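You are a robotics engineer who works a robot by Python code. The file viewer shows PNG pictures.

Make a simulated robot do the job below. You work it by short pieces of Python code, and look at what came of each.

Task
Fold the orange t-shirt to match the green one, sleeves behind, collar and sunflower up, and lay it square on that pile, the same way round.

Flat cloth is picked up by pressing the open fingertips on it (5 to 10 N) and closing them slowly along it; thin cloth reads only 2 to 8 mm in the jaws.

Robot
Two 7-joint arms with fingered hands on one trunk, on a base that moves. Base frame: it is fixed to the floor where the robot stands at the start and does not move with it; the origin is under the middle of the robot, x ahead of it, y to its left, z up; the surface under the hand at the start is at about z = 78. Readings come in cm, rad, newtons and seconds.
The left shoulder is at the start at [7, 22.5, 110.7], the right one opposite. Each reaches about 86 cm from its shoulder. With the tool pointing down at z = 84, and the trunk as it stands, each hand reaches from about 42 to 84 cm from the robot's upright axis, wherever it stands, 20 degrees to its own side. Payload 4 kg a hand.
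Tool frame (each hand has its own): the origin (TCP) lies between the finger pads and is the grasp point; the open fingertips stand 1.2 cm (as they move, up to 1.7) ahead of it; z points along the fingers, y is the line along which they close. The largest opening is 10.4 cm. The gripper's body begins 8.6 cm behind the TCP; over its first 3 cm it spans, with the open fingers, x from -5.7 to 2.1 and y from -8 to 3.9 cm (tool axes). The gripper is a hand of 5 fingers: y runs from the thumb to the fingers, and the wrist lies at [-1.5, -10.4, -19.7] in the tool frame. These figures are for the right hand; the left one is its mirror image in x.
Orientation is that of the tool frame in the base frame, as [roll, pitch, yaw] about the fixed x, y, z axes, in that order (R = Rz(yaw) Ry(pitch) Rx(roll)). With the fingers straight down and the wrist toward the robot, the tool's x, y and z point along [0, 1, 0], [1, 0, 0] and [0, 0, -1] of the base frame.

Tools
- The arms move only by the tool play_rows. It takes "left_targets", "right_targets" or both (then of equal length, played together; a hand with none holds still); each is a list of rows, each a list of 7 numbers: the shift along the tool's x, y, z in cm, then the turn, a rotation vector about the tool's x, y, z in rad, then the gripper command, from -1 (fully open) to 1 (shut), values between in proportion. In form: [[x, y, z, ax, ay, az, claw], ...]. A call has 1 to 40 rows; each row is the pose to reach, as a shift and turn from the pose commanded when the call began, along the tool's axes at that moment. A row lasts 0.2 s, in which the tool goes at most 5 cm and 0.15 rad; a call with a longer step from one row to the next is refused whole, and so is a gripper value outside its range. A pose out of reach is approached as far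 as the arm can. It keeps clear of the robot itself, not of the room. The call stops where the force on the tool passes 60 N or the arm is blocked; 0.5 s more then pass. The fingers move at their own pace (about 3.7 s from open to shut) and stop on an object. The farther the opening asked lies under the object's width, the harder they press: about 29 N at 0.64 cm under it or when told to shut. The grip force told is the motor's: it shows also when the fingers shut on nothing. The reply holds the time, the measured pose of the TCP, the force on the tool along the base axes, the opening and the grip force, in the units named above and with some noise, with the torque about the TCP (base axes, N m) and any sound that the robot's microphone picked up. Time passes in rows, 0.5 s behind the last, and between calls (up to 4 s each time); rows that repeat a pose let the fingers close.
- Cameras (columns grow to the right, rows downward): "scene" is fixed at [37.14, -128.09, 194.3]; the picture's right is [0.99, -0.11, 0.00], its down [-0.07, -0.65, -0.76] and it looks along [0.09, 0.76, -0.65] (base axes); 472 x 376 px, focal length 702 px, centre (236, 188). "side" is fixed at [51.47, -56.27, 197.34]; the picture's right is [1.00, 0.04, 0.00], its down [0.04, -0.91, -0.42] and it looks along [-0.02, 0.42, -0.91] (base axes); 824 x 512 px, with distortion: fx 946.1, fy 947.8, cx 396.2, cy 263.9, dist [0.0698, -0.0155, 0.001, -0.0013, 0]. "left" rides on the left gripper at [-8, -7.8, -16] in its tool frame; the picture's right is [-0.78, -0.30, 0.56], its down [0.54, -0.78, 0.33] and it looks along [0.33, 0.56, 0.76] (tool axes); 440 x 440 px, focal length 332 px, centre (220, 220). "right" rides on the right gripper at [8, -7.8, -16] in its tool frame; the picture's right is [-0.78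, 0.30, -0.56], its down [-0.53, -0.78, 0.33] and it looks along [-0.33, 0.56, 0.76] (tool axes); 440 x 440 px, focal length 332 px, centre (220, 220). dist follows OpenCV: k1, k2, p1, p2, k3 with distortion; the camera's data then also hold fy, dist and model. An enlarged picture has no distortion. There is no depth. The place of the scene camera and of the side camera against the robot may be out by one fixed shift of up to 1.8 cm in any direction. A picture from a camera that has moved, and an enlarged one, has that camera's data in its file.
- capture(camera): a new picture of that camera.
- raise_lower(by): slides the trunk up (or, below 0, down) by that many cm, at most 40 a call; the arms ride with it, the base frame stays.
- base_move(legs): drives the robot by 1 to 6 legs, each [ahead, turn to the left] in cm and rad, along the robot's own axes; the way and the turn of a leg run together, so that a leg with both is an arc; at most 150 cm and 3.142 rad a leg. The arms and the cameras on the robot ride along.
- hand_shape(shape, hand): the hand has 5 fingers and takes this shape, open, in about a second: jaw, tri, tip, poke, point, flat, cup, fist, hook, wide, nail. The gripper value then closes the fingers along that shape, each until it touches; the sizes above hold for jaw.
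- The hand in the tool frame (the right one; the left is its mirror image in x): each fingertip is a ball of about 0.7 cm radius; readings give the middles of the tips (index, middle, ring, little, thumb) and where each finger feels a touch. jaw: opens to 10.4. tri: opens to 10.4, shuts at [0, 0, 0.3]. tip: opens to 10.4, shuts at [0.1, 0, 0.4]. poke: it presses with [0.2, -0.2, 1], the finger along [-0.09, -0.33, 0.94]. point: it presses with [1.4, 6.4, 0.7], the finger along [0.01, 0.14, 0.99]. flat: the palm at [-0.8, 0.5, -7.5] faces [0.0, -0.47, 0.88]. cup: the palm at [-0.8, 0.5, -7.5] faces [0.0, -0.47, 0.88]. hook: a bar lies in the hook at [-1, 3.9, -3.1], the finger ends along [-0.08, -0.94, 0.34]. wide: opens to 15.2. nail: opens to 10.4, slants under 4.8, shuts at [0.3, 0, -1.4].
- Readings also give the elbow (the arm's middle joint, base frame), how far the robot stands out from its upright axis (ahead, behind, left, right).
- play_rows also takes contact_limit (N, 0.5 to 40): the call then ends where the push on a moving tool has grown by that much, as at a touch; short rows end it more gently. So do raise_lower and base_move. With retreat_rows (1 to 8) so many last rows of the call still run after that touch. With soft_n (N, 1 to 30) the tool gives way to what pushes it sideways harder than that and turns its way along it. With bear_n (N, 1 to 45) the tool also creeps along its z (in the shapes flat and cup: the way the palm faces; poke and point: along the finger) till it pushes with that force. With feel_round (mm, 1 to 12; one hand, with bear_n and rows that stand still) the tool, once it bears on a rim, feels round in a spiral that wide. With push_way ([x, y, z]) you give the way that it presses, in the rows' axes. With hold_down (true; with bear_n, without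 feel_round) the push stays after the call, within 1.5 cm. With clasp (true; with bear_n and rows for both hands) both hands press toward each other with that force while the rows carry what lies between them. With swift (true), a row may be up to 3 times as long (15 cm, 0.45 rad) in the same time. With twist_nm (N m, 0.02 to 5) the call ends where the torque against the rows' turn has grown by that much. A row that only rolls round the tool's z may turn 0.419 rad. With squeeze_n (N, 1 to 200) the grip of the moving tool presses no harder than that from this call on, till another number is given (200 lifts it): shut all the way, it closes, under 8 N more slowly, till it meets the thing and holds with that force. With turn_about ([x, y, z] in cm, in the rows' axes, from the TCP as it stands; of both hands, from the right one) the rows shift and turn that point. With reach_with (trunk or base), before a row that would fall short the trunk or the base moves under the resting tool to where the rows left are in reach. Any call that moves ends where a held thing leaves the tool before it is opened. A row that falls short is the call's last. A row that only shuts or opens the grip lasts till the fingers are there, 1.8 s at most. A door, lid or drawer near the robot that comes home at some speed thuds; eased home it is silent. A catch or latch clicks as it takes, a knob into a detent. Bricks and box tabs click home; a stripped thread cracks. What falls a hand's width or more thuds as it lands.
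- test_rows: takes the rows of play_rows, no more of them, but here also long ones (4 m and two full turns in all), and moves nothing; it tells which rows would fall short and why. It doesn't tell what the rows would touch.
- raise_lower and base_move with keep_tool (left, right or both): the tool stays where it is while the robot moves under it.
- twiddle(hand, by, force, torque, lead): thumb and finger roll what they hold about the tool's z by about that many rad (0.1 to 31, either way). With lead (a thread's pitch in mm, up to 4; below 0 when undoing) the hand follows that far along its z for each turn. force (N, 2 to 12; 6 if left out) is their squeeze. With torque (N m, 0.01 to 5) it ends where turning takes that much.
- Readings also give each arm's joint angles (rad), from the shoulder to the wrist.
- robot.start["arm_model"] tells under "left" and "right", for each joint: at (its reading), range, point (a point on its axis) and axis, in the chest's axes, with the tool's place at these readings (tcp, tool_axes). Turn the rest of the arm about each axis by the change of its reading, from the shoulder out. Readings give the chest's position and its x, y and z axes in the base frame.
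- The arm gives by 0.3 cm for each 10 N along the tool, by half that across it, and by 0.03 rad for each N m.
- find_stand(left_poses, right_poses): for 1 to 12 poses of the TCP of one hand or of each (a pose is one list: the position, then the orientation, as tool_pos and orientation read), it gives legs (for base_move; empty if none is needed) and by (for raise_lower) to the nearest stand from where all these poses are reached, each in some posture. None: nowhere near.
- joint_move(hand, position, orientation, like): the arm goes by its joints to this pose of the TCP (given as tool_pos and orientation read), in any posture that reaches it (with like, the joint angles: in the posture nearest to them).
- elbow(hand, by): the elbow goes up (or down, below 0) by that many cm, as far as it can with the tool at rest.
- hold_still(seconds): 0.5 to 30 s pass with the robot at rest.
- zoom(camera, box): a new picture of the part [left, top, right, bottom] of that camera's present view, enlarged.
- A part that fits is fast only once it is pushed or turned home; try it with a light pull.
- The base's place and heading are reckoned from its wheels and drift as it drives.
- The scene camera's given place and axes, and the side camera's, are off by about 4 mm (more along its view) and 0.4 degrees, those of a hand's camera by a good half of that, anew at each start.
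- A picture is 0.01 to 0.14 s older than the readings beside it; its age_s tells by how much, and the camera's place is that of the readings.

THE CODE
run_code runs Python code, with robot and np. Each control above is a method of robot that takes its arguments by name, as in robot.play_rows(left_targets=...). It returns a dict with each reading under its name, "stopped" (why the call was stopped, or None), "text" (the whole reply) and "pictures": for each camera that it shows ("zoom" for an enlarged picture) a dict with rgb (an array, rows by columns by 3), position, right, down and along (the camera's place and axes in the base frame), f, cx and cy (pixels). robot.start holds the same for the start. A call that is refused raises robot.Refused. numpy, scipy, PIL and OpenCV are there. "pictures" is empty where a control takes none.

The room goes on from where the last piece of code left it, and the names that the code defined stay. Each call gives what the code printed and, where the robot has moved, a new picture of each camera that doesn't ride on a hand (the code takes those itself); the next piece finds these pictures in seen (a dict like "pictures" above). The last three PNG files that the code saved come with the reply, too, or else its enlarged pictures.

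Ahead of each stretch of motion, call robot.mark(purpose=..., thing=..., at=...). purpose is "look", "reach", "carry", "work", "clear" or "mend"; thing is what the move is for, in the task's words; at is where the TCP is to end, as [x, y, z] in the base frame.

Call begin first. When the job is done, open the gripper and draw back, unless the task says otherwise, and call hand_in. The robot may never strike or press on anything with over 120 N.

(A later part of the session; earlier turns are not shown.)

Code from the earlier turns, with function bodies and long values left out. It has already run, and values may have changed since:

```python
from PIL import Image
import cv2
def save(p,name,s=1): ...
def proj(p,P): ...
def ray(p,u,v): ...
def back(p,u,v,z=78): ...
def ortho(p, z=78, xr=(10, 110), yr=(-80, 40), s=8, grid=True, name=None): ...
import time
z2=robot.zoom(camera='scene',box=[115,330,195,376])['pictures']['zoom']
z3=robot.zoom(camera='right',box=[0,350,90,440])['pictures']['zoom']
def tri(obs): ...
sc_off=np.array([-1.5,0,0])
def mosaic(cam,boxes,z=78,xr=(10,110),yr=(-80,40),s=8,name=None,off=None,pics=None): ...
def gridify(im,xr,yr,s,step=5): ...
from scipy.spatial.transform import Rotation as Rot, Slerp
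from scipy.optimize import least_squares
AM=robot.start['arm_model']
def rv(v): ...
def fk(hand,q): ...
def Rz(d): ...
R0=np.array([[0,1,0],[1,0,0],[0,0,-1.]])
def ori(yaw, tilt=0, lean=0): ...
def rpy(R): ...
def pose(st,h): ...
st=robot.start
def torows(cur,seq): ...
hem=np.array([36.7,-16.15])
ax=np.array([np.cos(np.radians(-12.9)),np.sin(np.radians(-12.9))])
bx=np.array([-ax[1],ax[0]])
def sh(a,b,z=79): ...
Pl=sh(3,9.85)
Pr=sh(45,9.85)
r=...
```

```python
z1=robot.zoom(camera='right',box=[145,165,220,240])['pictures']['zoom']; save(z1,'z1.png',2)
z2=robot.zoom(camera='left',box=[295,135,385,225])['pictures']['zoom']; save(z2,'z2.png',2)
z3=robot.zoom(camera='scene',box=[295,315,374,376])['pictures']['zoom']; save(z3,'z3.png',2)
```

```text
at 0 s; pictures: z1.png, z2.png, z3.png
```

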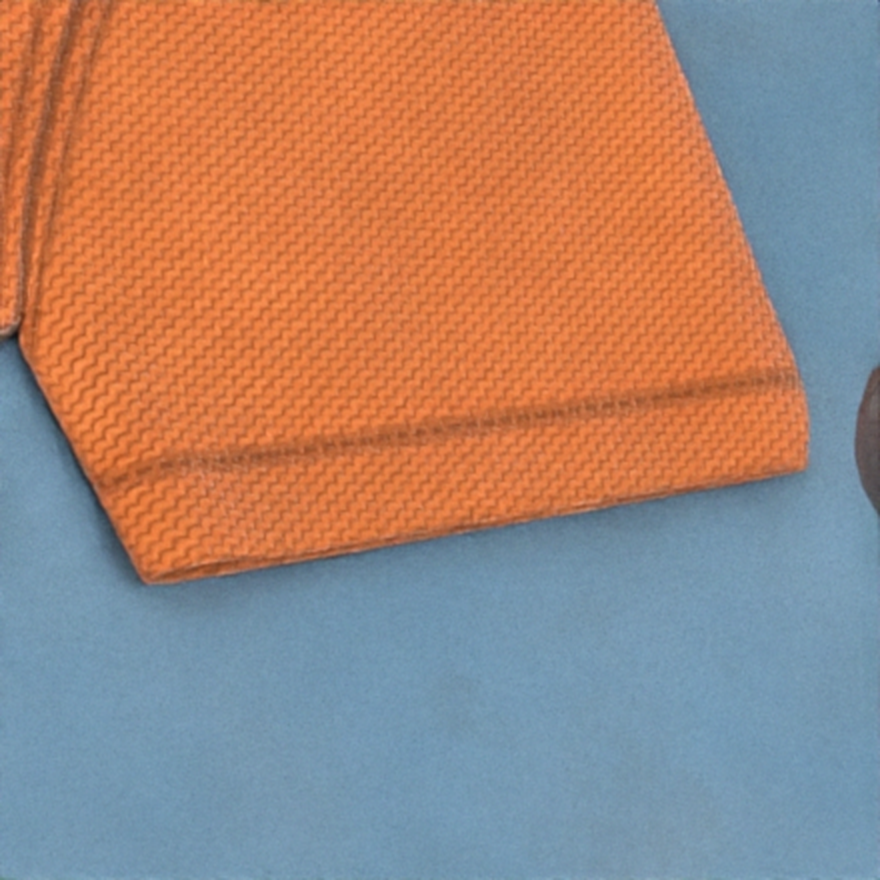

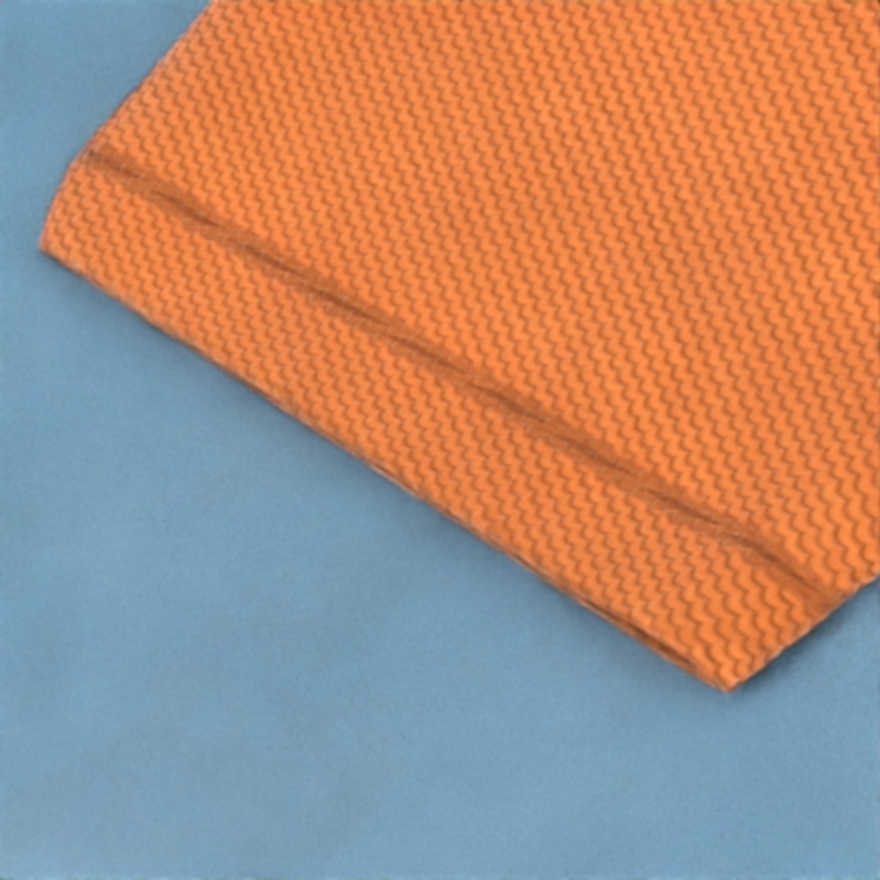

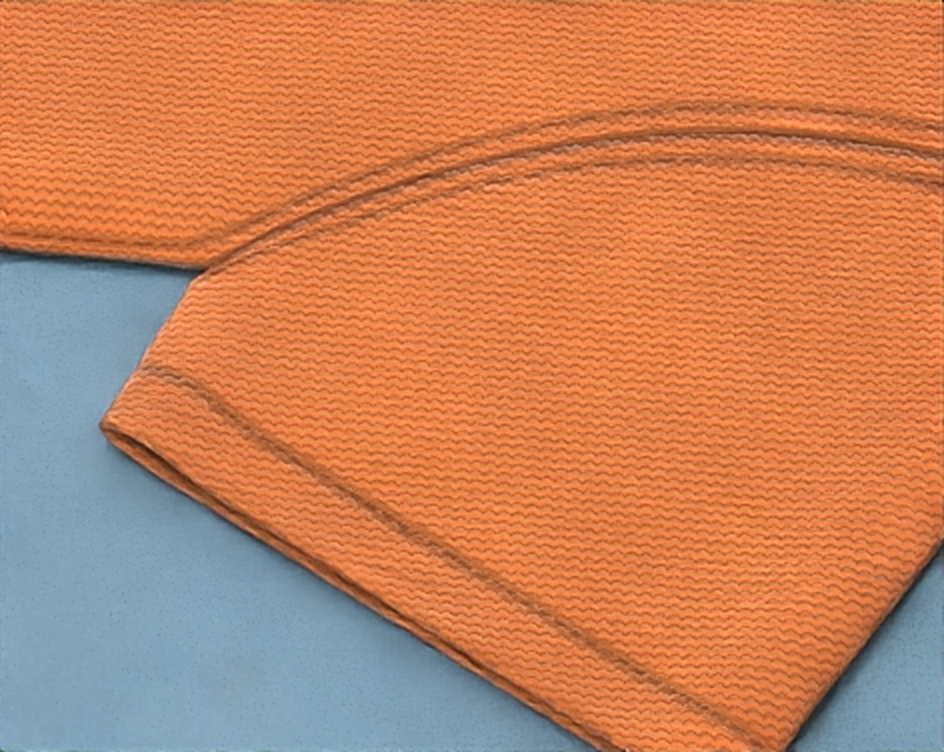

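```python
z1=robot.zoom(camera='scene',box=[0,60,240,376])['pictures']['zoom']; 
z2=robot.zoom(camera='side',box=[0,0,400,512])['pictures']['zoom']; 
def draw(p,pts,name,s=2,labels=None):
    im=cv2.resize(p['rgb'],None,fx=s,fy=s,interpolation=cv2.INTER_CUBIC)
    for i,P in enumerate(pts):
        u,v=proj(p,np.array(P,float))*s
        cv2.circle(im,(int(u),int(v)),3,(255,0,0),-1); cv2.putText(im,labels[i] if labels else str(list(P)),(int(u)+4,int(v)),0,.4,(255,255,0),1)
    Image.fromarray(im).save(name)
pts=[(x,0,z) for x in (0,10,20) for z in (70,80,90,100,110)]
draw(z1,pts,'z1.png',2); draw(z2,pts,'z2.png',1.5)
```

```text
at 0 s; pictures: z1.png, z2.png
```

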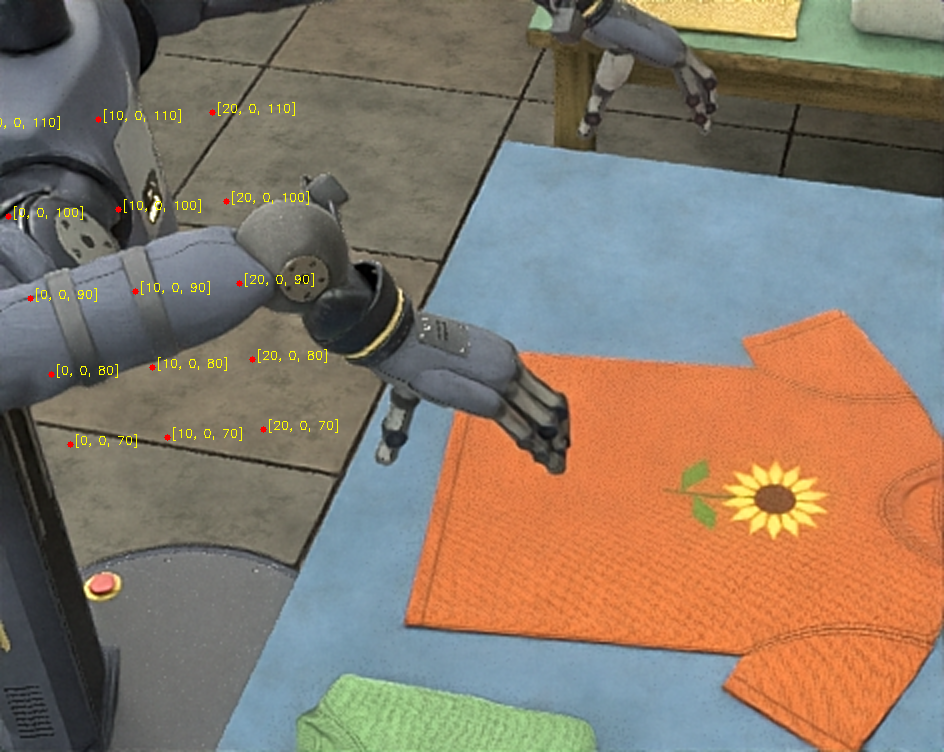

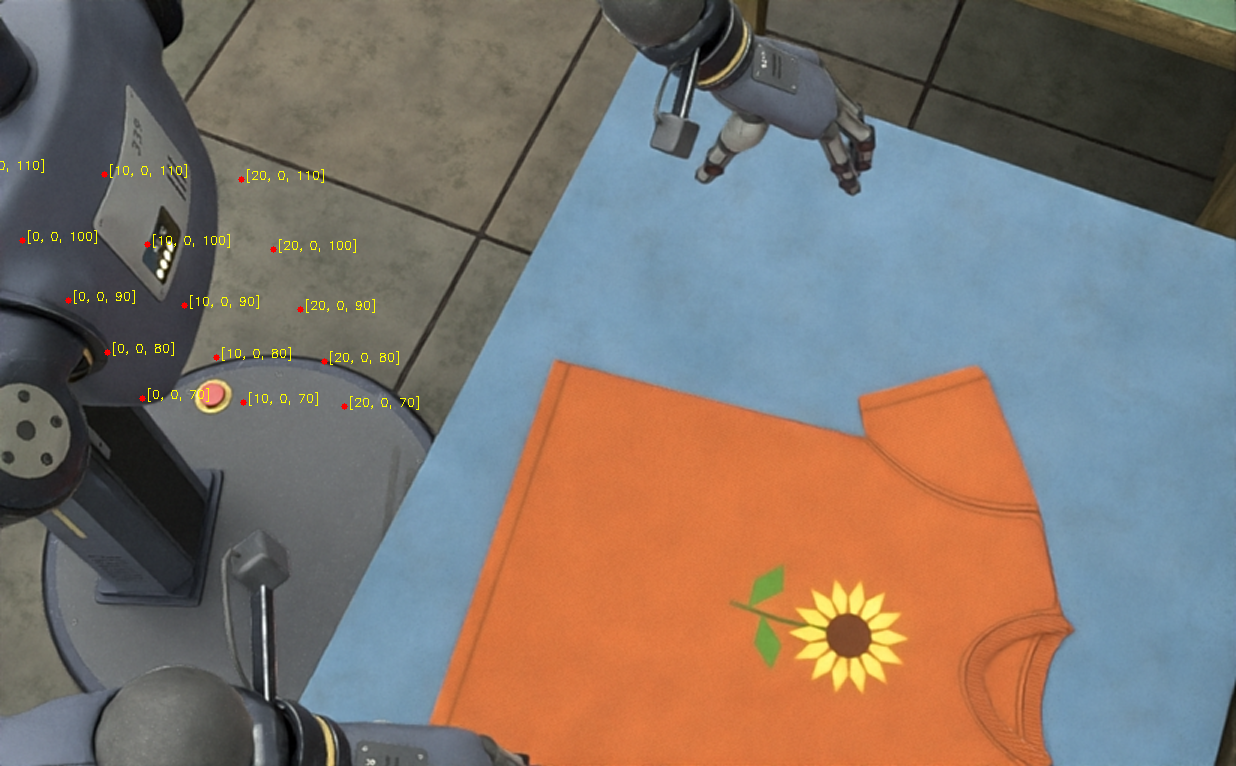

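```python
def emu(p,R,stand,cur=(0.13,0.14,0.003),dz=0):
    # express a world pose for a robot at 'stand' as the equivalent pose for the robot where it is now
    A=Rz(np.degrees(cur[2])-stand[2])
    q=A@(np.array(p)-[stand[0],stand[1],0])+[cur[0],cur[1],-dz]
    return q,A@R
def short(r): 
    return {k:v for k,v in r.items() if 'short' in k or 'refus' in k} or 'ok'
t=time.time()
for stand in [(15,0,0),(18,0,0),(15,-3,10),(15,-5,15),(12,-5,20),(15,-8,25),(18,-3,10)]:
  for (yl,yr,ln) in [(77,77,5),(70,70,10)]:
    Ls=[emu(Pl+[0,0,d],ori(yl),stand)+(0,) for d in (10,0)]
    Rs=[emu(Pr+[0,0,d],ori(yr,0,ln),stand)+(0,) for d in (10,0)]
    r=robot.test_rows(left_targets=torows(pose(st,'left'),Ls),right_targets=torows(pose(st,'right'),Rs))
    print(stand,yl,yr,ln,short(r))
print(time.time()-t)
```

```text
(15, 0, 0) 77 77 5 {'left hand would fall short': "row 1, 2 (row 1: the arm would meet the robot's body; short by 6.7 cm and 0.244 rad; another posture of the arm reaches the last pose; with reach_with the robot looks for a place from which the rows are in reach)"}
(15, 0, 0) 70 70 10 {'left hand would fall short': "row 1, 2 (row 1: the arm would meet the robot's body; short by 5.6 cm and 0.192 rad; another posture of the arm reaches the last pose; with reach_with the robot looks for a place from which the rows are in reach)"}
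(18, 0, 0) 77 77 5 {'left hand would fall short': "row 1, 2 (row 1: the arm would meet the robot's body; short by 8.6 cm and 0.297 rad; another posture of the arm reaches the last pose; with reach_with the robot looks for a place from which the rows are in reach)"}
(18, 0, 0) 70 70 10 {'left hand would fall short': "row 1, 2 (row 1: the arm would meet the robot's body; short by 7.6 cm and 0.227 rad; the last pose is in reach with the trunk moved by -15.0 cm; with reach_with the robot looks for a place from which the rows are in reach)"}
(15, -3, 10) 77 77 5 {'left hand would fall short': "row 1, 2 (row 1: the arm would meet the robot's body; short by 6.2 cm and 0.175 rad; the last pose is in reach with the trunk moved by -35.0 cm; with reach_with the robot looks for a place from which the rows are in reach)"}
(15, -3, 10) 70 70 10 {'left hand would fall short': 'row 1, 2 (row 1: joint 6, 7 at its end (1 is at the shoulder); short by 6.3 cm and 0.175 rad; the last pose is in reach with the trunk moved by -30.0 cm; with reach_with the robot looks for a place from which the rows are in reach)'}
(15, -5, 15) 77 77 5 {'left hand would fall short': "row 1, 2 (row 1: the arm would meet the robot's body; short by 7.1 cm and 0.192 rad; the last pose is in reach with the trunk moved by -30.0 cm; with reach_with the robot looks for a place from which the rows are in reach)"}
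(15, -5, 15) 70 70 10 {'left hand would fall short': "row 1, 2 (row 1: the arm would meet the robot's body; short by 5.4 cm and 0.14 rad; the last pose is in reach with the trunk moved by -30.0 cm; with reach_with the robot looks for a place from which the rows are in reach)"}
(12, -5, 20) 77 77 5 {'left hand would fall short': "row 1, 2 (row 1: the arm would meet the robot's body; short by 3.7 cm and 0.087 rad; no clear posture reaches the last pose from here; it does with the base -10.0 cm ahead and 0.0 to the left; it does with the tool turned by [-0.227, 0.14, 0.0] rad about the base axes; with reach_with the robot looks for a place from which the rows are in reach)"}
(12, -5, 20) 70 70 10 {'left hand would fall short': "row 1, 2 (row 1: the arm would meet the robot's body; short by 2.3 cm and 0.052 rad; the last pose is in reach with the trunk moved by -40.0 cm; with reach_with the robot looks for a place from which the rows are in reach)"}
(15, -8, 25) 77 77 5 {'left hand would fall short': "row 1, 2 (row 1: the arm would meet the robot's body; short by 4.7 cm and 0.105 rad; the last pose is in reach with the trunk moved by -35.0 cm; with reach_with the robot looks for a place from which the rows are in reach)"}
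(15, -8, 25) 70 70 10 {'left hand would fall short': "row 1, 2 (row 1: the arm would meet the robot's body; short by 2.9 cm and 0.052 rad; the last pose is in reach with the trunk moved by -30.0 cm; with reach_with the robot looks for a place from which the rows are in reach)"}
(18, -3, 10) 77 77 5 {'left hand would fall short': "row 1, 2 (row 1: the arm would meet the robot's body; short by 8.1 cm and 0.227 rad; the last pose is in reach with the trunk moved by -30.0 cm; with reach_with the robot looks for a place from which the rows are in reach)"}
(18, -3, 10) 70 70 10 {'left hand would fall short': "row 1, 2 (row 1: the arm would meet the robot's body; short by 7.1 cm and 0.192 rad; the last pose is in reach with the trunk moved by -30.0 cm; with reach_with the robot looks for a place from which the rows are in reach)"}
4.084476709365845
at 0 s; pictures: scene, side
```

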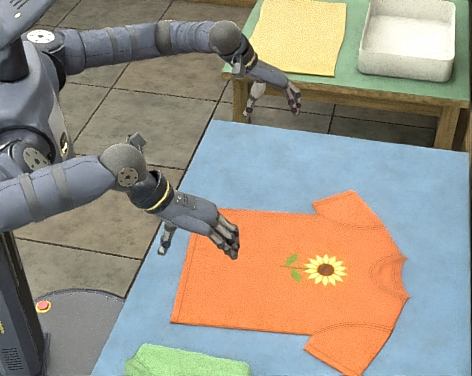

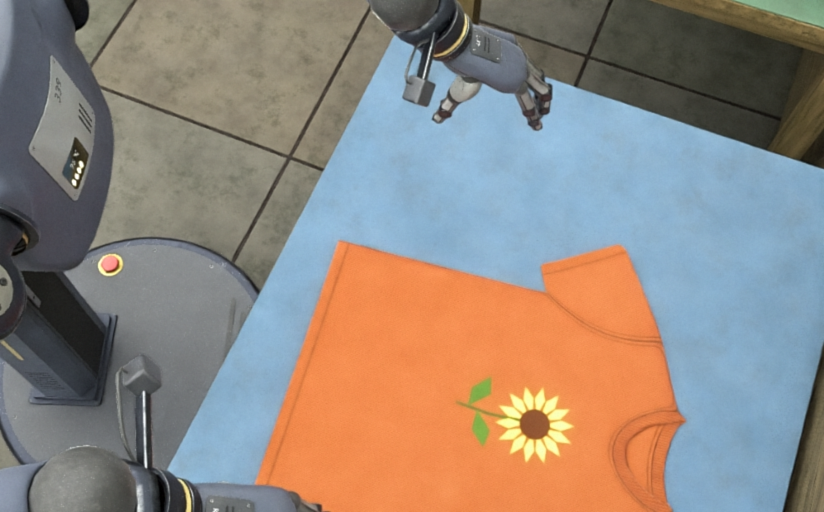

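```python
Ph=sh(3,-9.85); Ps=sh(45,-9.85); print(Ph,Ps)
def sh2(r):
    s=short(r)
    return s if s=='ok' else {k[:5]:v[:90] for k,v in s.items()}
for stand in [(16.7,-7.7,-56),(14,-5,-50),(14,-5,-56),(16,-4,-56),(18,-2,-60),(16,-2,-60),(20,0,-65),(20,-2,-70),(12,-4,-56),(10,-5,-50),(18,2,-60)]:
  for (yl,yr,ln) in [(-103,-103,0),(-98,-98,-10)]:
    Ls=[emu(Ps+[0,0,d],ori(yl,0,ln),stand)+(0,) for d in (15,0)]
    Rs=[emu(Ph+[0,0,d],ori(yr),stand)+(0,) for d in (15,0)]
    r=robot.test_rows(left_targets=torows(pose(st,'left'),Ls),right_targets=torows(pose(st,'right'),Rs))
    print(stand,yl,yr,ln,Ls[1][0].round(0),Rs[1][0].round(0),sh2(r))
```

```text
[ 37.42526994 -26.42114811  79.        ] [ 78.3652401  -35.79765298  79.        ]
(16.7, -7.7, -56) -103 -103 0 [58. 36. 79.] [27.  7. 79.] {'right': 'row 1, 2 (row 1: joint 4 at its end (1 is at the shoulder); short by 38.9 cm and 0.593 rad'}
(16.7, -7.7, -56) -98 -98 -10 [58. 36. 79.] [27.  7. 79.] {'right': 'row 1, 2 (row 1: joint 4 at its end (1 is at the shoulder); short by 38.9 cm and 0.524 rad'}
(14, -5, -50) -103 -103 0 [65. 30. 79.] [32.  4. 79.] {'right': 'row 1, 2 (row 1: joint 4 at its end (1 is at the shoulder); short by 34.6 cm and 0.646 rad'}
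(14, -5, -50) -98 -98 -10 [65. 30. 79.] [32.  4. 79.] {'right': 'row 1, 2 (row 1: joint 4 at its end (1 is at the shoulder); short by 34.4 cm and 0.576 rad'}
(14, -5, -56) -103 -103 0 [62. 36. 79.] [31.  8. 79.] {'right': 'row 1, 2 (row 1: joint 4 at its end (1 is at the shoulder); short by 37.2 cm and 0.576 rad'}
(14, -5, -56) -98 -98 -10 [62. 36. 79.] [31.  8. 79.] {'right': 'row 1, 2 (row 1: joint 4 at its end (1 is at the shoulder); short by 37.2 cm and 0.524 rad'}
(16, -4, -56) -103 -103 0 [61. 34. 79.] [31.  5. 79.] {'right': 'row 1, 2 (row 1: joint 4 at its end (1 is at the shoulder); short by 35.8 cm and 0.576 rad'}
(16, -4, -56) -98 -98 -10 [61. 34. 79.] [31.  5. 79.] {'right': 'row 1, 2 (row 1: joint 4 at its end (1 is at the shoulder); short by 35.7 cm and 0.524 rad'}
(18, -2, -60) -103 -103 0 [59. 36. 79.] [31.  5. 79.] {'right': 'row 1, 2 (row 1: joint 4 at its end (1 is at the shoulder); short by 35.0 cm and 0.524 rad'}
(18, -2, -60) -98 -98 -10 [59. 36. 79.] [31.  5. 79.] {'right': 'row 1, 2 (row 1: joint 4 at its end (1 is at the shoulder); short by 35.0 cm and 0.454 rad'}
(16, -2, -60) -103 -103 0 [60. 37. 79.] [32.  7. 79.] {'right': 'row 1, 2 (row 1: joint 4 at its end (1 is at the shoulder); short by 35.8 cm and 0.506 rad'}
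(16, -2, -60) -98 -98 -10 [60. 37. 79.] [32.  7. 79.] {'right': 'row 1, 2 (row 1: joint 4 at its end (1 is at the shoulder); short by 35.8 cm and 0.454 rad'}
(20, 0, -65) -103 -103 0 [57. 38. 79.] [31.  5. 79.] {'right': 'row 1, 2 (row 1: joint 4 at its end (1 is at the shoulder); short by 34.7 cm and 0.471 rad'}
(20, 0, -65) -98 -98 -10 [57. 38. 79.] [31.  5. 79.] {'right': 'row 1, 2 (row 1: joint 4 at its end (1 is at the shoulder); short by 34.7 cm and 0.401 rad'}
(20, -2, -70) -103 -103 0 [52. 44. 79.] [29.  8. 79.] {'right': 'row 1, 2 (row 1: joint 4 at its end (1 is at the shoulder); short by 38.7 cm and 0.419 rad'}
(20, -2, -70) -98 -98 -10 [52. 44. 79.] [29.  8. 79.] {'right': 'row 1, 2 (row 1: joint 4 at its end (1 is at the shoulder); short by 38.6 cm and 0.349 rad'}
(12, -4, -56) -103 -103 0 [63. 38. 79.] [33.  9. 79.] {'right': 'row 1, 2 (row 1: joint 4 at its end (1 is at the shoulder); short by 36.5 cm and 0.559 rad'}
(12, -4, -56) -98 -98 -10 [63. 38. 79.] [33.  9. 79.] {'right': 'row 1, 2 (row 1: joint 4 at its end (1 is at the shoulder); short by 36.6 cm and 0.506 rad'}
(10, -5, -50) -103 -103 0 [68. 33. 79.] [34.  7. 79.] {'right': 'row 1, 2 (row 1: joint 4 at its end (1 is at the shoulder); short by 34.4 cm and 0.611 rad'}
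(10, -5, -50) -98 -98 -10 [68. 33. 79.] [34.  7. 79.] {'right': 'row 1, 2 (row 1: joint 4 at its end (1 is at the shoulder); short by 34.4 cm and 0.541 rad'}
(18, 2, -60) -103 -103 0 [63. 34. 79.] [34.  3. 79.] {'right': 'row 1, 2 (row 1: joint 4 at its end (1 is at the shoulder); short by 31.0 cm and 0.489 rad'}
(18, 2, -60) -98 -98 -10 [63. 34. 79.] [34.  3. 79.] {'right': 'row 1, 2 (row 1: joint 4 at its end (1 is at the shoulder); short by 31.0 cm and 0.436 rad'}
at 0 s; pictures: scene, side
```

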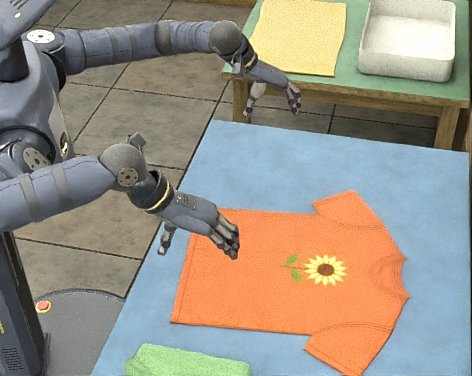

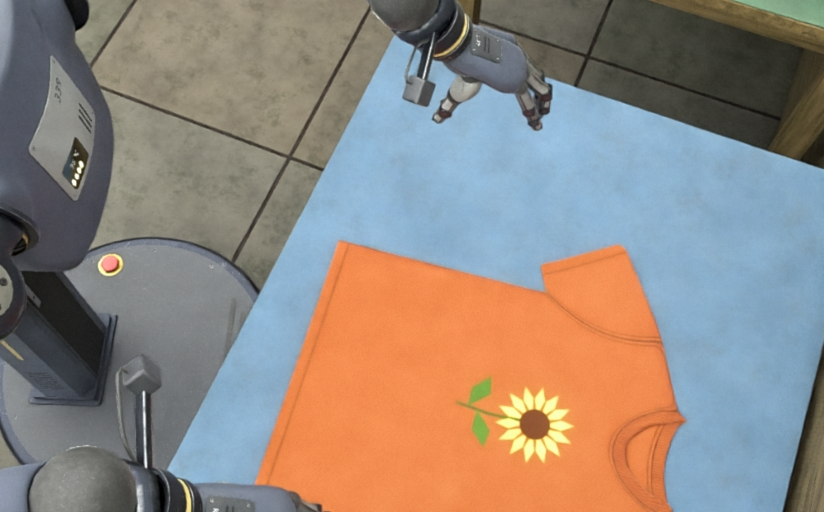

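```python
def ik(hand,p,R,q0,chest=np.array([0.02,0,110.7])):
    m=AM[hand]; lo,hi=np.array(m['range']).T; mid=(lo+hi)/2
    def f(q):
        a,B,_=fk(hand,q)
        return np.r_[(a+chest-p),30*Rot.from_matrix(B.T@R).as_rotvec(),0.3*((q-mid)/((hi-lo)/2))**3]
    s=least_squares(f,np.clip(q0,lo+1e-3,hi-1e-3),bounds=(lo,hi))
    return s.x,np.linalg.norm(s.fun[:6]),np.minimum(s.x-lo,hi-s.x),fk(hand,s.x)[2][[3,5]]+chest
qL=np.array(st['left_joint angles']); qRm=qL.copy()
print(AM['right']['range'])
via=(np.array([50,-15,100.]),ori(-15),0)
for stand in [(16.7,-7.7,-56),(14,-5,-50),(14,-5,-56),(16,-4,-56),(18,-2,-60),(16,-2,-60),(20,0,-65),(12,-4,-56),(10,-5,-50),(18,2,-60)]:
  for (yl,yr,ln) in [(-103,-103,0)]:
    Ls=[emu(Ps+[0,0,d],ori(yl,0,ln),stand)+(0,) for d in (15,0)]
    Rs=[emu(Ph+[0,0,d],ori(yr),stand)+(0,) for d in (15,0)]
    r=robot.test_rows(left_targets=torows(pose(st,'left'),[Ls[0]]+Ls),right_targets=torows(pose(st,'right'),[via]+Rs))
    print(stand,Ls[1][0].round(0),Rs[1][0].round(0),sh2(r))
    for h,S in (('left',Ls),('right',Rs)):
        q,e,mg,el=ik(h,S[1][0],S[1][1],qL)
        print('   ',h,q.round(2),round(e,2),mg.min().round(2),el.round(0).tolist())
```

```text
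[[-1.15192, 2.96706], [-0.40143, 2.56563], [-2.56563, 2.56563], [0.03491, 2.51327], [-2.86234, 2.86234], [-2.00713, 2.00713], [-3.00197, 3.00197]]
(16.7, -7.7, -56) [58. 36. 79.] [27.  7. 79.] {'right': "row 3 (row 3: the arm would meet the robot's body; short by 14.3 cm and 0.0 rad; the last "}
    left [ 0.79  1.02 -0.78  1.42  1.57 -1.07 -0.68] 0.0 0.94 [[21.0, 50.0, 99.0], [52.0, 44.0, 99.0]]
    right [ 1.41 -0.29 -1.87  1.9   1.28 -2.01  3.  ] 1.79 0.0 [[38.0, -11.0, 105.0], [21.0, 14.0, 99.0]]
(14, -5, -50) [65. 30. 79.] [32.  4. 79.] {'right': "row 3 (row 3: the arm would meet the robot's body; short by 8.3 cm and 0.0 rad; another po"}
    left [ 1.01  0.74 -0.9   1.1   1.54 -1.14 -0.81] 0.0 0.87 [[29.0, 44.0, 98.0], [60.0, 39.0, 99.0]]
    right [ 1.42 -0.17 -1.86  1.9   1.27 -2.01  3.  ] 0.93 0.0 [[39.0, -15.0, 105.0], [25.0, 12.0, 99.0]]
(14, -5, -56) [62. 36. 79.] [31.  8. 79.] ok
    left [ 0.9   0.91 -0.81  1.22  1.57 -1.12 -0.77] 0.0 0.89 [[25.0, 48.0, 98.0], [55.0, 45.0, 99.0]]
    right [ 1.55 -0.31 -1.94  1.85  1.36 -1.87  3.  ] 0.01 0.0 [[38.0, -11.0, 109.0], [23.0, 14.0, 99.0]]
(16, -4, -56) [61. 34. 79.] [31.  5. 79.] ok
    left [ 0.89  0.91 -0.84  1.28  1.54 -1.09 -0.7 ] 0.0 0.92 [[25.0, 48.0, 98.0], [55.0, 43.0, 99.0]]
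    right [ 1.44 -0.22 -1.89  1.93  1.26 -1.99  3.  ] 0.02 0.0 [[38.0, -14.0, 106.0], [22.0, 12.0, 99.0]]
(18, -2, -60) [59. 36. 79.] [31.  5. 79.] ok
    left [ 0.83  0.99 -0.8   1.38  1.52 -1.05 -0.61] 0.0 0.96 [[22.0, 49.0, 99.0], [53.0, 44.0, 99.0]]
    right [ 1.61 -0.25 -1.98  1.98  1.34 -1.81  3.  ] 0.01 0.0 [[39.0, -13.0, 111.0], [22.0, 11.0, 99.0]]
(16, -2, -60) [60. 37. 79.] [32.  7. 79.] ok
    left [ 0.85  0.96 -0.78  1.29  1.54 -1.08 -0.68] 0.0 0.93 [[23.0, 49.0, 98.0], [54.0, 46.0, 99.0]]
    right [ 1.6  -0.27 -1.97  1.9   1.33 -1.81  2.95] 0.01 0.05 [[38.0, -12.0, 111.0], [23.0, 13.0, 99.0]]
(20, 0, -65) [57. 38. 79.] [31.  5. 79.] ok
    left [ 0.72  1.08 -0.73  1.47  1.5  -1.   -0.52] 0.0 1.0 [[19.0, 51.0, 99.0], [50.0, 46.0, 99.0]]
    right [ 1.6  -0.23 -1.99  2.    1.28 -1.81  2.93] 0.01 0.08 [[39.0, -13.0, 111.0], [22.0, 10.0, 99.0]]
(12, -4, -56) [63. 38. 79.] [33.  9. 79.] ok
    left [ 0.95  0.85 -0.81  1.08  1.57 -1.15 -0.85] 0.0 0.86 [[26.0, 46.0, 99.0], [57.0, 46.0, 99.0]]
    right [ 1.58 -0.32 -1.95  1.78  1.37 -1.82  2.94] 0.01 0.07 [[38.0, -10.0, 110.0], [25.0, 15.0, 99.0]]
(10, -5, -50) [68. 33. 79.] [34.  7. 79.] ok
    left [ 1.08  0.66 -0.85  0.84  1.55 -1.2  -0.98] 0.0 0.81 [[31.0, 42.0, 99.0], [62.0, 42.0, 99.0]]
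    right [ 1.61 -0.29 -1.97  1.76  1.43 -1.8   2.99] 0.01 0.02 [[38.0, -11.0, 111.0], [27.0, 15.0, 99.0]]
(18, 2, -60) [63. 34. 79.] [34.  3. 79.] ok
    left [ 0.92  0.87 -0.86  1.25  1.49 -1.06 -0.62] 0.0 0.94 [[26.0, 47.0, 98.0], [56.0, 42.0, 99.0]]
    right [ 1.63 -0.15 -2.    1.98  1.29 -1.77  2.91] 0.01 0.09 [[39.0, -16.0, 112.0], [26.0, 9.0, 99.0]]
at 0 s; pictures: scene, side
```

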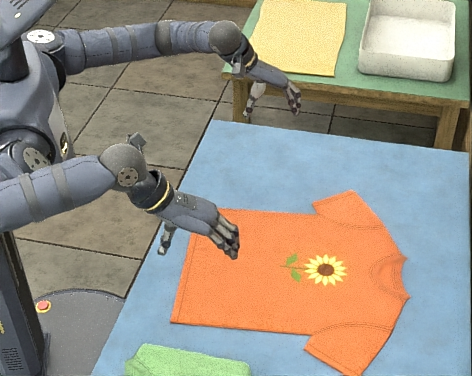

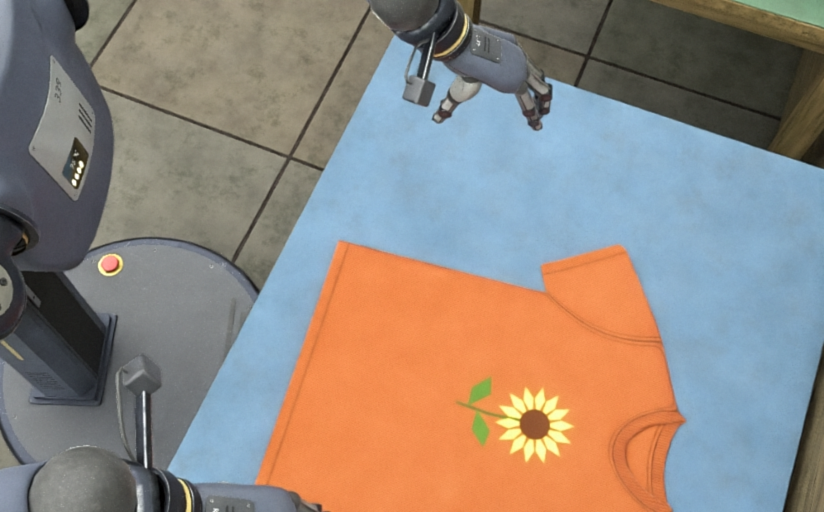

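```python
res=[]
qr0=np.array([1.6,-0.2,-2,1.9,1.3,-1.8,2.9])
for x in (12,15,18):
 for y in (0,4,8):
  for hd in (-55,-62,-70):
   for dz in (0,6):
    stand=(x,y,hd)
    a=emu(Ps,ori(-103),stand,dz=dz); b=emu(Ph,ori(-103),stand,dz=dz)
    q,e,mg,el=ik('left',*a,qL); q2,e2,mg2,el2=ik('right',*b,qr0)
    if e<.05 and e2<.05: res.append((round(min(mg2.min(),(q[3]-.4)/2),2),stand,dz,q[3].round(2),q2.round(2),el2.round(0).tolist()))
res.sort(key=lambda t:-t[0])
for r in res[:25]: print(r)
```

```text
(np.float64(0.27), (18, 8, -62), 0, np.float64(1.04), array([ 1.63, -0.03, -2.  ,  1.93,  1.19, -1.73,  2.72]), [[40.0, -20.0, 112.0], [31.0, 7.0, 99.0]])
(np.float64(0.25), (18, 8, -70), 0, np.float64(1.2), array([ 1.57, -0.14, -1.95,  1.83,  1.13, -1.75,  2.6 ]), [[39.0, -16.0, 110.0], [30.0, 11.0, 99.0]])
(np.float64(0.24), (15, 8, -62), 0, np.float64(0.87), array([ 1.61, -0.08, -1.98,  1.82,  1.19, -1.74,  2.66]), [[40.0, -18.0, 111.0], [32.0, 10.0, 99.0]])
(np.float64(0.23), (15, 4, -62), 0, np.float64(1.06), array([ 1.6 , -0.17, -1.97,  1.84,  1.24, -1.77,  2.76]), [[39.0, -15.0, 111.0], [29.0, 11.0, 99.0]])
(np.float64(0.2), (15, 8, -70), 0, np.float64(1.05), array([ 1.54, -0.2 , -1.92,  1.71,  1.12, -1.77,  2.53]), [[39.0, -14.0, 109.0], [31.0, 14.0, 99.0]])
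(np.float64(0.19), (18, 8, -62), 6, np.float64(0.93), array([ 1.37,  0.01, -1.98,  1.84,  0.95, -1.81,  2.66]), [[39.0, -21.0, 103.0], [31.0, 7.0, 93.0]])
(np.float64(0.18), (12, 4, -62), 0, np.float64(0.88), array([ 1.57, -0.22, -1.94,  1.72,  1.23, -1.78,  2.68]), [[39.0, -13.0, 110.0], [30.0, 14.0, 99.0]])
(np.float64(0.18), (15, 4, -55), 6, np.float64(0.76), array([ 1.39, -0.04, -2.  ,  1.84,  1.06, -1.83,  2.81]), [[39.0, -19.0, 104.0], [30.0, 8.0, 93.0]])
(np.float64(0.18), (15, 8, -70), 6, np.float64(0.94), array([ 1.28, -0.17, -1.89,  1.62,  0.85, -1.83,  2.45]), [[38.0, -15.0, 101.0], [31.0, 14.0, 93.0]])
(np.float64(0.18), (18, 4, -70), 0, np.float64(1.34), array([ 1.57, -0.22, -1.95,  1.86,  1.18, -1.79,  2.7 ]), [[39.0, -13.0, 110.0], [26.0, 12.0, 99.0]])
(np.float64(0.18), (18, 8, -55), 0, np.float64(0.86), array([ 1.66,  0.08, -2.04,  2.02,  1.23, -1.73,  2.83]), [[40.0, -23.0, 113.0], [31.0, 3.0, 99.0]])
(np.float64(0.18), (18, 8, -70), 6, np.float64(1.1), array([ 1.31, -0.1 , -1.93,  1.74,  0.87, -1.82,  2.51]), [[38.0, -17.0, 102.0], [30.0, 11.0, 93.0]])
(np.float64(0.17), (12, 8, -70), 6, np.float64(0.73), array([ 1.23, -0.23, -1.84,  1.49,  0.8 , -1.84,  2.36]), [[37.0, -13.0, 100.0], [32.0, 17.0, 93.0]])
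(np.float64(0.17), (15, 8, -62), 6, np.float64(0.73), array([ 1.36, -0.05, -1.95,  1.73,  0.95, -1.81,  2.6 ]), [[39.0, -19.0, 103.0], [32.0, 10.0, 93.0]])
(np.float64(0.17), (18, 4, -62), 0, np.float64(1.21), array([ 1.63, -0.12, -2.  ,  1.95,  1.25, -1.76,  2.83]), [[40.0, -17.0, 112.0], [27.0, 9.0, 99.0]])
(np.float64(0.16), (12, 4, -62), 6, np.float64(0.75), array([ 1.31, -0.19, -1.93,  1.63,  0.97, -1.85,  2.62]), [[38.0, -15.0, 102.0], [30.0, 14.0, 93.0]])
(np.float64(0.16), (15, 4, -62), 6, np.float64(0.95), array([ 1.34, -0.13, -1.97,  1.75,  0.99, -1.85,  2.69]), [[38.0, -16.0, 103.0], [29.0, 11.0, 93.0]])
(np.float64(0.16), (18, 8, -55), 6, np.float64(0.71), array([ 1.4 ,  0.12, -2.01,  1.93,  0.99, -1.82,  2.76]), [[39.0, -25.0, 104.0], [31.0, 3.0, 93.0]])
(np.float64(0.15), (18, 4, -62), 6, np.float64(1.11), array([ 1.36, -0.08, -2.  ,  1.87,  1.  , -1.85,  2.76]), [[39.0, -18.0, 103.0], [27.0, 9.0, 93.0]])
(np.float64(0.14), (12, 0, -55), 6, np.float64(0.76), array([ 1.35, -0.18, -1.98,  1.72,  1.09, -1.87,  2.82]), [[38.0, -15.0, 103.0], [28.0, 13.0, 93.0]])
(np.float64(0.14), (12, 4, -55), 0, np.float64(0.67), array([ 1.63, -0.12, -1.99,  1.81,  1.3 , -1.75,  2.79]), [[40.0, -17.0, 112.0], [32.0, 10.0, 99.0]])
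(np.float64(0.14), (12, 8, -70), 0, np.float64(0.87), array([ 1.5 , -0.26, -1.88,  1.58,  1.08, -1.78,  2.46]), [[38.0, -12.0, 108.0], [32.0, 17.0, 99.0]])
(np.float64(0.14), (15, 0, -62), 0, np.float64(1.21), array([ 1.59, -0.26, -1.96,  1.84,  1.29, -1.81,  2.85]), [[38.0, -12.0, 110.0], [25.0, 13.0, 99.0]])
(np.float64(0.13), (15, 4, -55), 0, np.float64(0.89), array([ 1.65, -0.08, -2.02,  1.93,  1.3 , -1.74,  2.87]), [[40.0, -18.0, 112.0], [30.0, 8.0, 99.0]])
(np.float64(0.13), (15, 4, -70), 0, np.float64(1.2), array([ 1.53, -0.28, -1.92,  1.74,  1.16, -1.81,  2.63]), [[38.0, -12.0, 109.0], [27.0, 15.0, 99.0]])
at 0 s; pictures: none, as the robot has not moved
```

```python
def crest(c,phi,z,half=21.0,tilt=0):
    # c: centre of the held line, phi: heading hem->collar; returns left(shoulder), right(hem) poses
    d=np.array([np.cos(np.radians(phi)),np.sin(np.radians(phi)),0]); C=np.array([c[0],c[1],z])
    R=ori(phi-90,tilt)
    return (C+half*d,R),(C-half*d,R)
c0=(Ph+Ps)[:2]/2
for stand in [(16,5,-62),(16,0,-62),(17,7,-62)]:
    keys=[(c0,-12.9,94),(c0,-12.9,79),(c0,-12.9,89),(c0+[-1,-2],-10,100),(c0+[-3,-5],-3,111),(c0+[-6,-8],7,121)]
    Ls=[];Rs=[]
    for c,phi,z in keys:
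        l,r=crest(c,phi,z); Ls.append(emu(*l,stand)+(0,)); Rs.append(emu(*r,stand)+(0,))
    r=robot.test_rows(left_targets=torows(pose(st,'left'),[Ls[0]]+Ls),right_targets=torows(pose(st,'right'),[via]+Rs))
    print(stand,sh2(r))
    q=qr0
    for S in Rs:
        q,e,mg,el=ik('right',S[0],S[1],q); print('   R',S[0].round(0),q.round(2),round(e,2),mg.min().round(2))
    q=qL
    for S in Ls:
        q,e,mg,el=ik('left',S[0],S[1],q); print('   L',S[0].round(0),q.round(2),round(e,2),mg.min().round(2))
```

```text
(16, 5, -62) ok
   R [38.  4. 94.] [ 2.18 -0.12 -1.89  1.94  1.71 -1.59  2.63] 0.0 0.28
   R [38.  4. 79.] [ 1.61 -0.13 -1.98  1.88  1.23 -1.76  2.76] 0.01 0.24
   R [38.  4. 89.] [ 2.01 -0.14 -1.93  1.95  1.58 -1.62  2.71] 0.01 0.26
   R [ 40.   2. 100.] [ 2.3   0.02 -1.87  1.96  1.77 -1.59  2.43] 0.0 0.42
   R [ 44.  -3. 111.] [ 2.43  0.25 -1.8   1.87  1.79 -1.66  2.  ] 0.0 0.35
   R [ 48.  -8. 121.] [ 2.46  0.42 -1.73  1.66  1.74 -1.71  1.5 ] 0.0 0.3
   L [65. 36. 94.] [ 1.35  0.91 -1.08  1.15  1.64 -1.25 -0.55] 0.0 0.76
   L [65. 36. 79.] [ 0.97  0.81 -0.83  1.07  1.49 -1.09 -0.7 ] 0.0 0.91
   L [65. 36. 89.] [ 1.21  0.9  -1.    1.16  1.59 -1.19 -0.58] 0.0 0.82
   L [ 66.  35. 100.] [ 1.52  0.89 -1.17  1.14  1.66 -1.3  -0.44] 0.0 0.71
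   L [ 65.  33. 111.] [ 1.81  0.83 -1.31  1.09  1.68 -1.41 -0.24] 0.0 0.6
   L [ 63.  31. 121.] [ 2.06  0.74 -1.42  1.04  1.66 -1.52 -0.  ] 0.0 0.49
(16, 0, -62) ok
   R [33.  7. 94.] [ 2.23 -0.23 -1.84  1.95  1.81 -1.59  2.73] 0.01 0.17
   R [33.  7. 79.] [ 1.6  -0.25 -1.97  1.88  1.29 -1.8   2.87] 0.01 0.13
   R [33.  7. 89.] [ 2.04 -0.26 -1.89  1.95  1.66 -1.63  2.82] 0.01 0.14
   R [ 36.   4. 100.] [ 2.36 -0.08 -1.81  1.98  1.86 -1.58  2.53] 0.0 0.33
   R [ 39.  -0. 111.] [ 2.48  0.19 -1.75  1.92  1.88 -1.67  2.11] 0.0 0.34
   R [ 44.  -6. 121.] [ 2.52  0.39 -1.7   1.74  1.82 -1.73  1.61] 0.0 0.27
   L [61. 39. 94.] [ 1.3   1.07 -1.05  1.33  1.69 -1.24 -0.53] 0.0 0.77
   L [61. 39. 79.] [ 0.85  0.96 -0.77  1.26  1.53 -1.08 -0.67] 0.0 0.93
   L [61. 39. 89.] [ 1.13  1.06 -0.96  1.33  1.64 -1.17 -0.56] 0.0 0.83
   L [ 61.  37. 100.] [ 1.5   1.05 -1.17  1.33  1.7  -1.3  -0.41] 0.0 0.71
   L [ 61.  36. 111.] [ 1.83  0.98 -1.32  1.28  1.72 -1.42 -0.2 ] 0.0 0.58
   L [ 59.  33. 121.] [ 2.1   0.89 -1.43  1.23  1.7  -1.55  0.05] 0.0 0.46
(17, 7, -62) ok
   R [39.  3. 94.] [ 2.17 -0.06 -1.92  1.97  1.68 -1.58  2.6 ] 0.0 0.34
   R [39.  3. 79.] [ 1.62 -0.07 -2.    1.9   1.21 -1.74  2.73] 0.01 0.27
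   R [39.  3. 89.] [ 2.01 -0.08 -1.95  1.97  1.54 -1.61  2.68] 0.0 0.32
   R [ 41.   0. 100.] [ 2.29  0.08 -1.89  1.98  1.73 -1.59  2.4 ] 0.0 0.42
   R [ 45.  -5. 111.] [ 2.41  0.31 -1.82  1.87  1.75 -1.66  1.96] 0.0 0.35
   R [ 50. -10. 121.] [ 2.44  0.46 -1.74  1.64  1.71 -1.7   1.45] 0.0 0.3
   L [67. 34. 94.] [ 1.37  0.86 -1.08  1.12  1.62 -1.24 -0.53] 0.0 0.77
   L [67. 34. 79.] [ 1.    0.76 -0.85  1.04  1.46 -1.09 -0.68] 0.0 0.92
   L [67. 34. 89.] [ 1.24  0.85 -1.01  1.12  1.57 -1.18 -0.57] 0.0 0.82
   L [ 67.  33. 100.] [ 1.53  0.84 -1.17  1.1   1.64 -1.29 -0.42] 0.0 0.71
   L [ 67.  32. 111.] [ 1.81  0.77 -1.31  1.05  1.66 -1.4  -0.23] 0.0 0.61
   L [ 65.  29. 121.] [ 2.05  0.68 -1.41  0.99  1.65 -1.51  0.01] 0.0 0.5
at 0 s; pictures: scene, side
```

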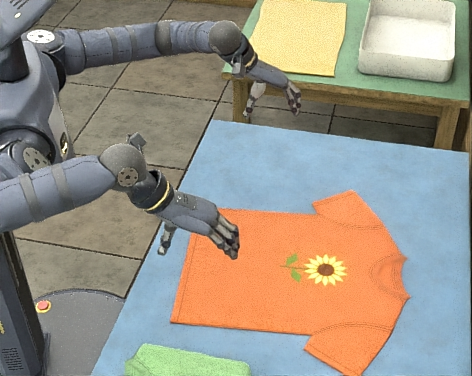

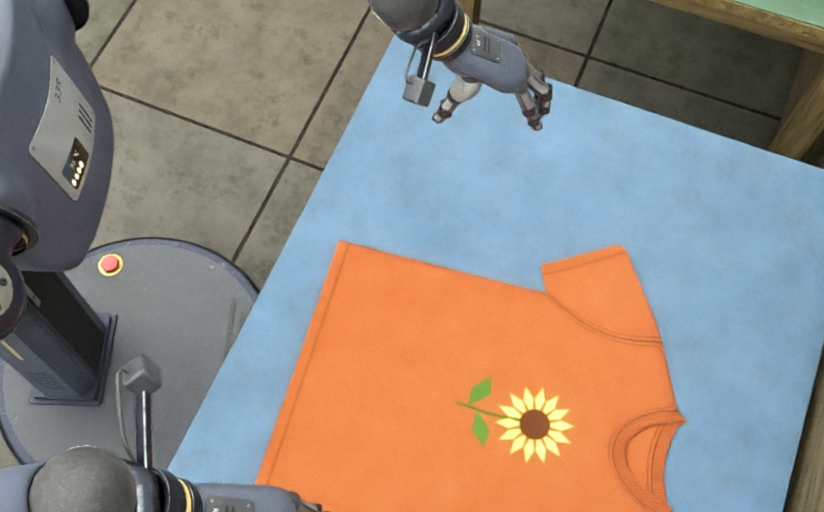

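```python
robot.mark(purpose='reach',thing='orange t-shirt',at=[37.4,-26.4,79])
t=time.time()
st=robot.base_move(legs=[[0,0.25],[16.4,0],[0,-1.335]])
print(st['text']); print(time.time()-t)
```

```text
time_s: 5.5
left_tool_pos: [50.49, -45.39, 99.67]
left_orientation: [-3.14, -0.002, 0.476]
left_force: [-0.1, 1.1, 0.5]
left_torque: [-0.03, 0.16, 0.16]
left_opening: 10.37
left_gripper_force: 0.1
left_shape: jaw
left_fingertips: [[-0.54, 5.81, 0.32], [1.1, 5.8, 0.46], [2.83, 6.01, -0.04], [4.24, 5.68, -1.9], [-0.03, -5.91, 0.2]]
left_joint angles: [1.403, 0.445, -1.077, 1.703, 0.864, -1.71, 1.021]
left_elbow: [64.2, -12.9, 106.6]
right_tool_pos: [-4.02, -50.14, 107.91]
right_orientation: [-3.142, -0.003, 0.475]
right_force: [-0.6, -0.1, -0.5]
right_torque: [-0.01, -0.07, 0.15]
right_opening: 10.37
right_gripper_force: 0.0
right_shape: jaw
right_fingertips: [[0.63, 5.79, 0.31], [-1.15, 5.94, 0.44], [-2.81, 5.9, 0.01], [-4.3, 5.71, -1.91], [0.02, -5.94, 0.19]]
right_joint angles: [0.667, 2.094, -0.375, 2.115, 1.897, -1.03, 0.349]
right_elbow: [-30.4, -18.2, 124.3]
trunk travel left (down, up): [-60.2, 33.8]
robot x, y, heading: [15.94, 4.09, -1.099]
stands out: [68.0, 27.0, 43.0, 59.0]
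chest position: [15.87, 4.08, 110.69]
chest axes: [[0.4581, -0.8889, 0.0], [0.8889, 0.4581, 0.0006], [-0.0005, -0.0003, 1.0]]
4.443534851074219
at 5 s; pictures: scene, side
```

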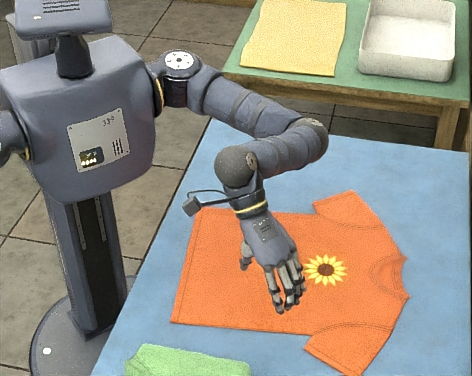

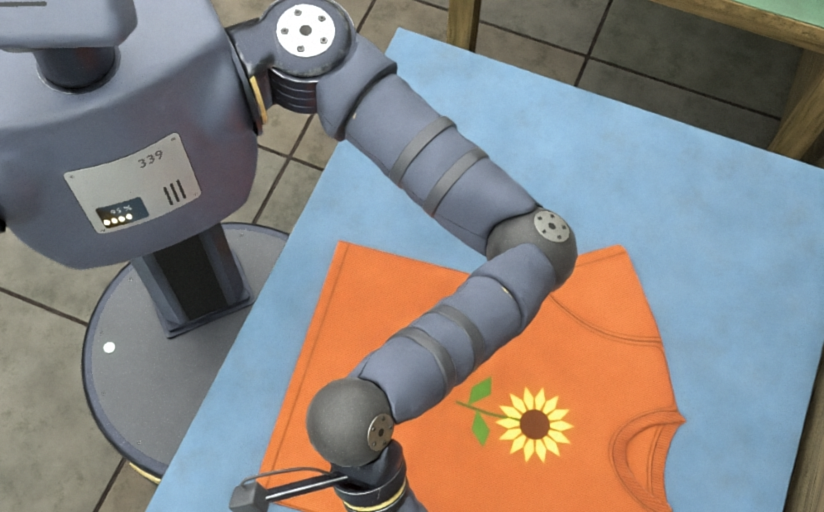

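```python
from scipy.interpolate import CubicSpline, PchipInterpolator
from scipy.spatial.transform import RotationSpline
CMD={h:pose(st,h) for h in ('left','right')}; G={'left':-1.0,'right':-1.0}
def ease(n,k=3):
    # trapezoid speed profile, n rows
    w=np.ones(n)
    for i in range(min(k,n//2)): w[i]=w[-1-i]=(i+1)/(k+1)
    return np.cumsum(w)/w.sum()
def path(keys,n,ts=None,k=3):
    # keys: [(p,R,g),...] incl. start
    P=np.array([q[0] for q in keys],float); Rs=Rot.from_matrix(np.array([q[1] for q in keys])); g=np.array([q[2] for q in keys],float)
    if ts is None:
        d=np.linalg.norm(np.diff(P,axis=0),axis=1)+20*np.array([(Rs[i].inv()*Rs[i+1]).magnitude() for i in range(len(keys)-1)])+1e-3
        ts=np.r_[0,np.cumsum(d)]/d.sum()
    s=np.clip(ease(n,k),0,1)
    pp=PchipInterpolator(ts,P)(s) if len(keys)>2 else P[0]+np.outer(s,P[1]-P[0])
    rr=Slerp(ts,Rs)(np.clip(s,ts[0],ts[-1])).as_matrix()
    return [(pp[i],rr[i],float(np.interp(s[i],ts,g))) for i in range(n)]
def cur(h): return (CMD[h][0],CMD[h][1],G[h])
def steps(h,seq):
    a=[cur(h)]+list(seq)
    return max(np.linalg.norm(a[i+1][0]-a[i][0]) for i in range(len(seq))).round(2), round(max(Rot.from_matrix(a[i][1].T@a[i+1][1]).magnitude() for i in range(len(seq))),3)
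def brief(r):
    keys=['stopped','time_s']+[h+'_'+k for h in('left','right') for k in('tool_pos','force','opening','gripper_force')]
    print({k:r.get(k) for k in keys})
def test(Ls=None,Rs=None):
    kw={}
    if Ls: kw['left_targets']=torows(CMD['left'],Ls); print('L steps',steps('left',Ls))
    if Rs: kw['right_targets']=torows(CMD['right'],Rs); print('R steps',steps('right',Rs))
    s=short(robot.test_rows(**kw)); print(s); return s=='ok'
def play(Ls=None,Rs=None,resync=False,**kw):
    global st
    if Ls: kw['left_targets']=torows(CMD['left'],Ls)
    if Rs: kw['right_targets']=torows(CMD['right'],Rs)
    t=time.time(); st=robot.play_rows(**kw)
    for h,S in (('left',Ls),('right',Rs)):
        if S:
            G[h]=S[-1][2]; CMD[h]=(np.array(S[-1][0]),S[-1][1])
            if resync or st['stopped']: CMD[h]=pose(st,h)
            else:
                e=pose(st,h)[0]-CMD[h][0]
                if np.linalg.norm(e)>.25: print(h,'off by',e.round(2))
    brief(st); print('wall',round(time.time()-t,1)); return st
def robot_pt(x,y,z):
    bx_,by_,th=st['robot x, y, heading']; return Rz(np.degrees(th))@np.array([x,y,z])+[bx_,by_,0]
hd=np.degrees(st['robot x, y, heading'][2])
n=24
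Ls=path([cur('left'),(Ps+[0,0,13],ori(-102.9),-0.05)],n)
Rs=path([cur('right'),(robot_pt(47,-18,103),ori(hd-18),-0.5),(Ph+[0,0,16],ori(-102.9),-0.05)],n)
if test(Ls,Rs):
    play(Ls,Rs); print(st['text'])
    pl=robot.capture(camera='left')['pictures']['left']; pr=robot.capture(camera='right')['pictures']['right']
    save(pl,'l.png',2); save(pr,'r.png',2)
```

```text
L steps (np.float64(1.45), 0.033)
R steps (np.float64(2.84), 0.036)
{'right hand would fall short': 'row 16, 17, 18, 19, 20, 21, 22, 23, 24 (row 16: joint 1, 2 at its end (1 is at the shoulder); short by 2.2 cm and 0.035 rad; another posture of the arm reaches the last pose; with reach_with the robot looks for a place from which the rows are in reach)'}
at 5 s; pictures: scene, side
```

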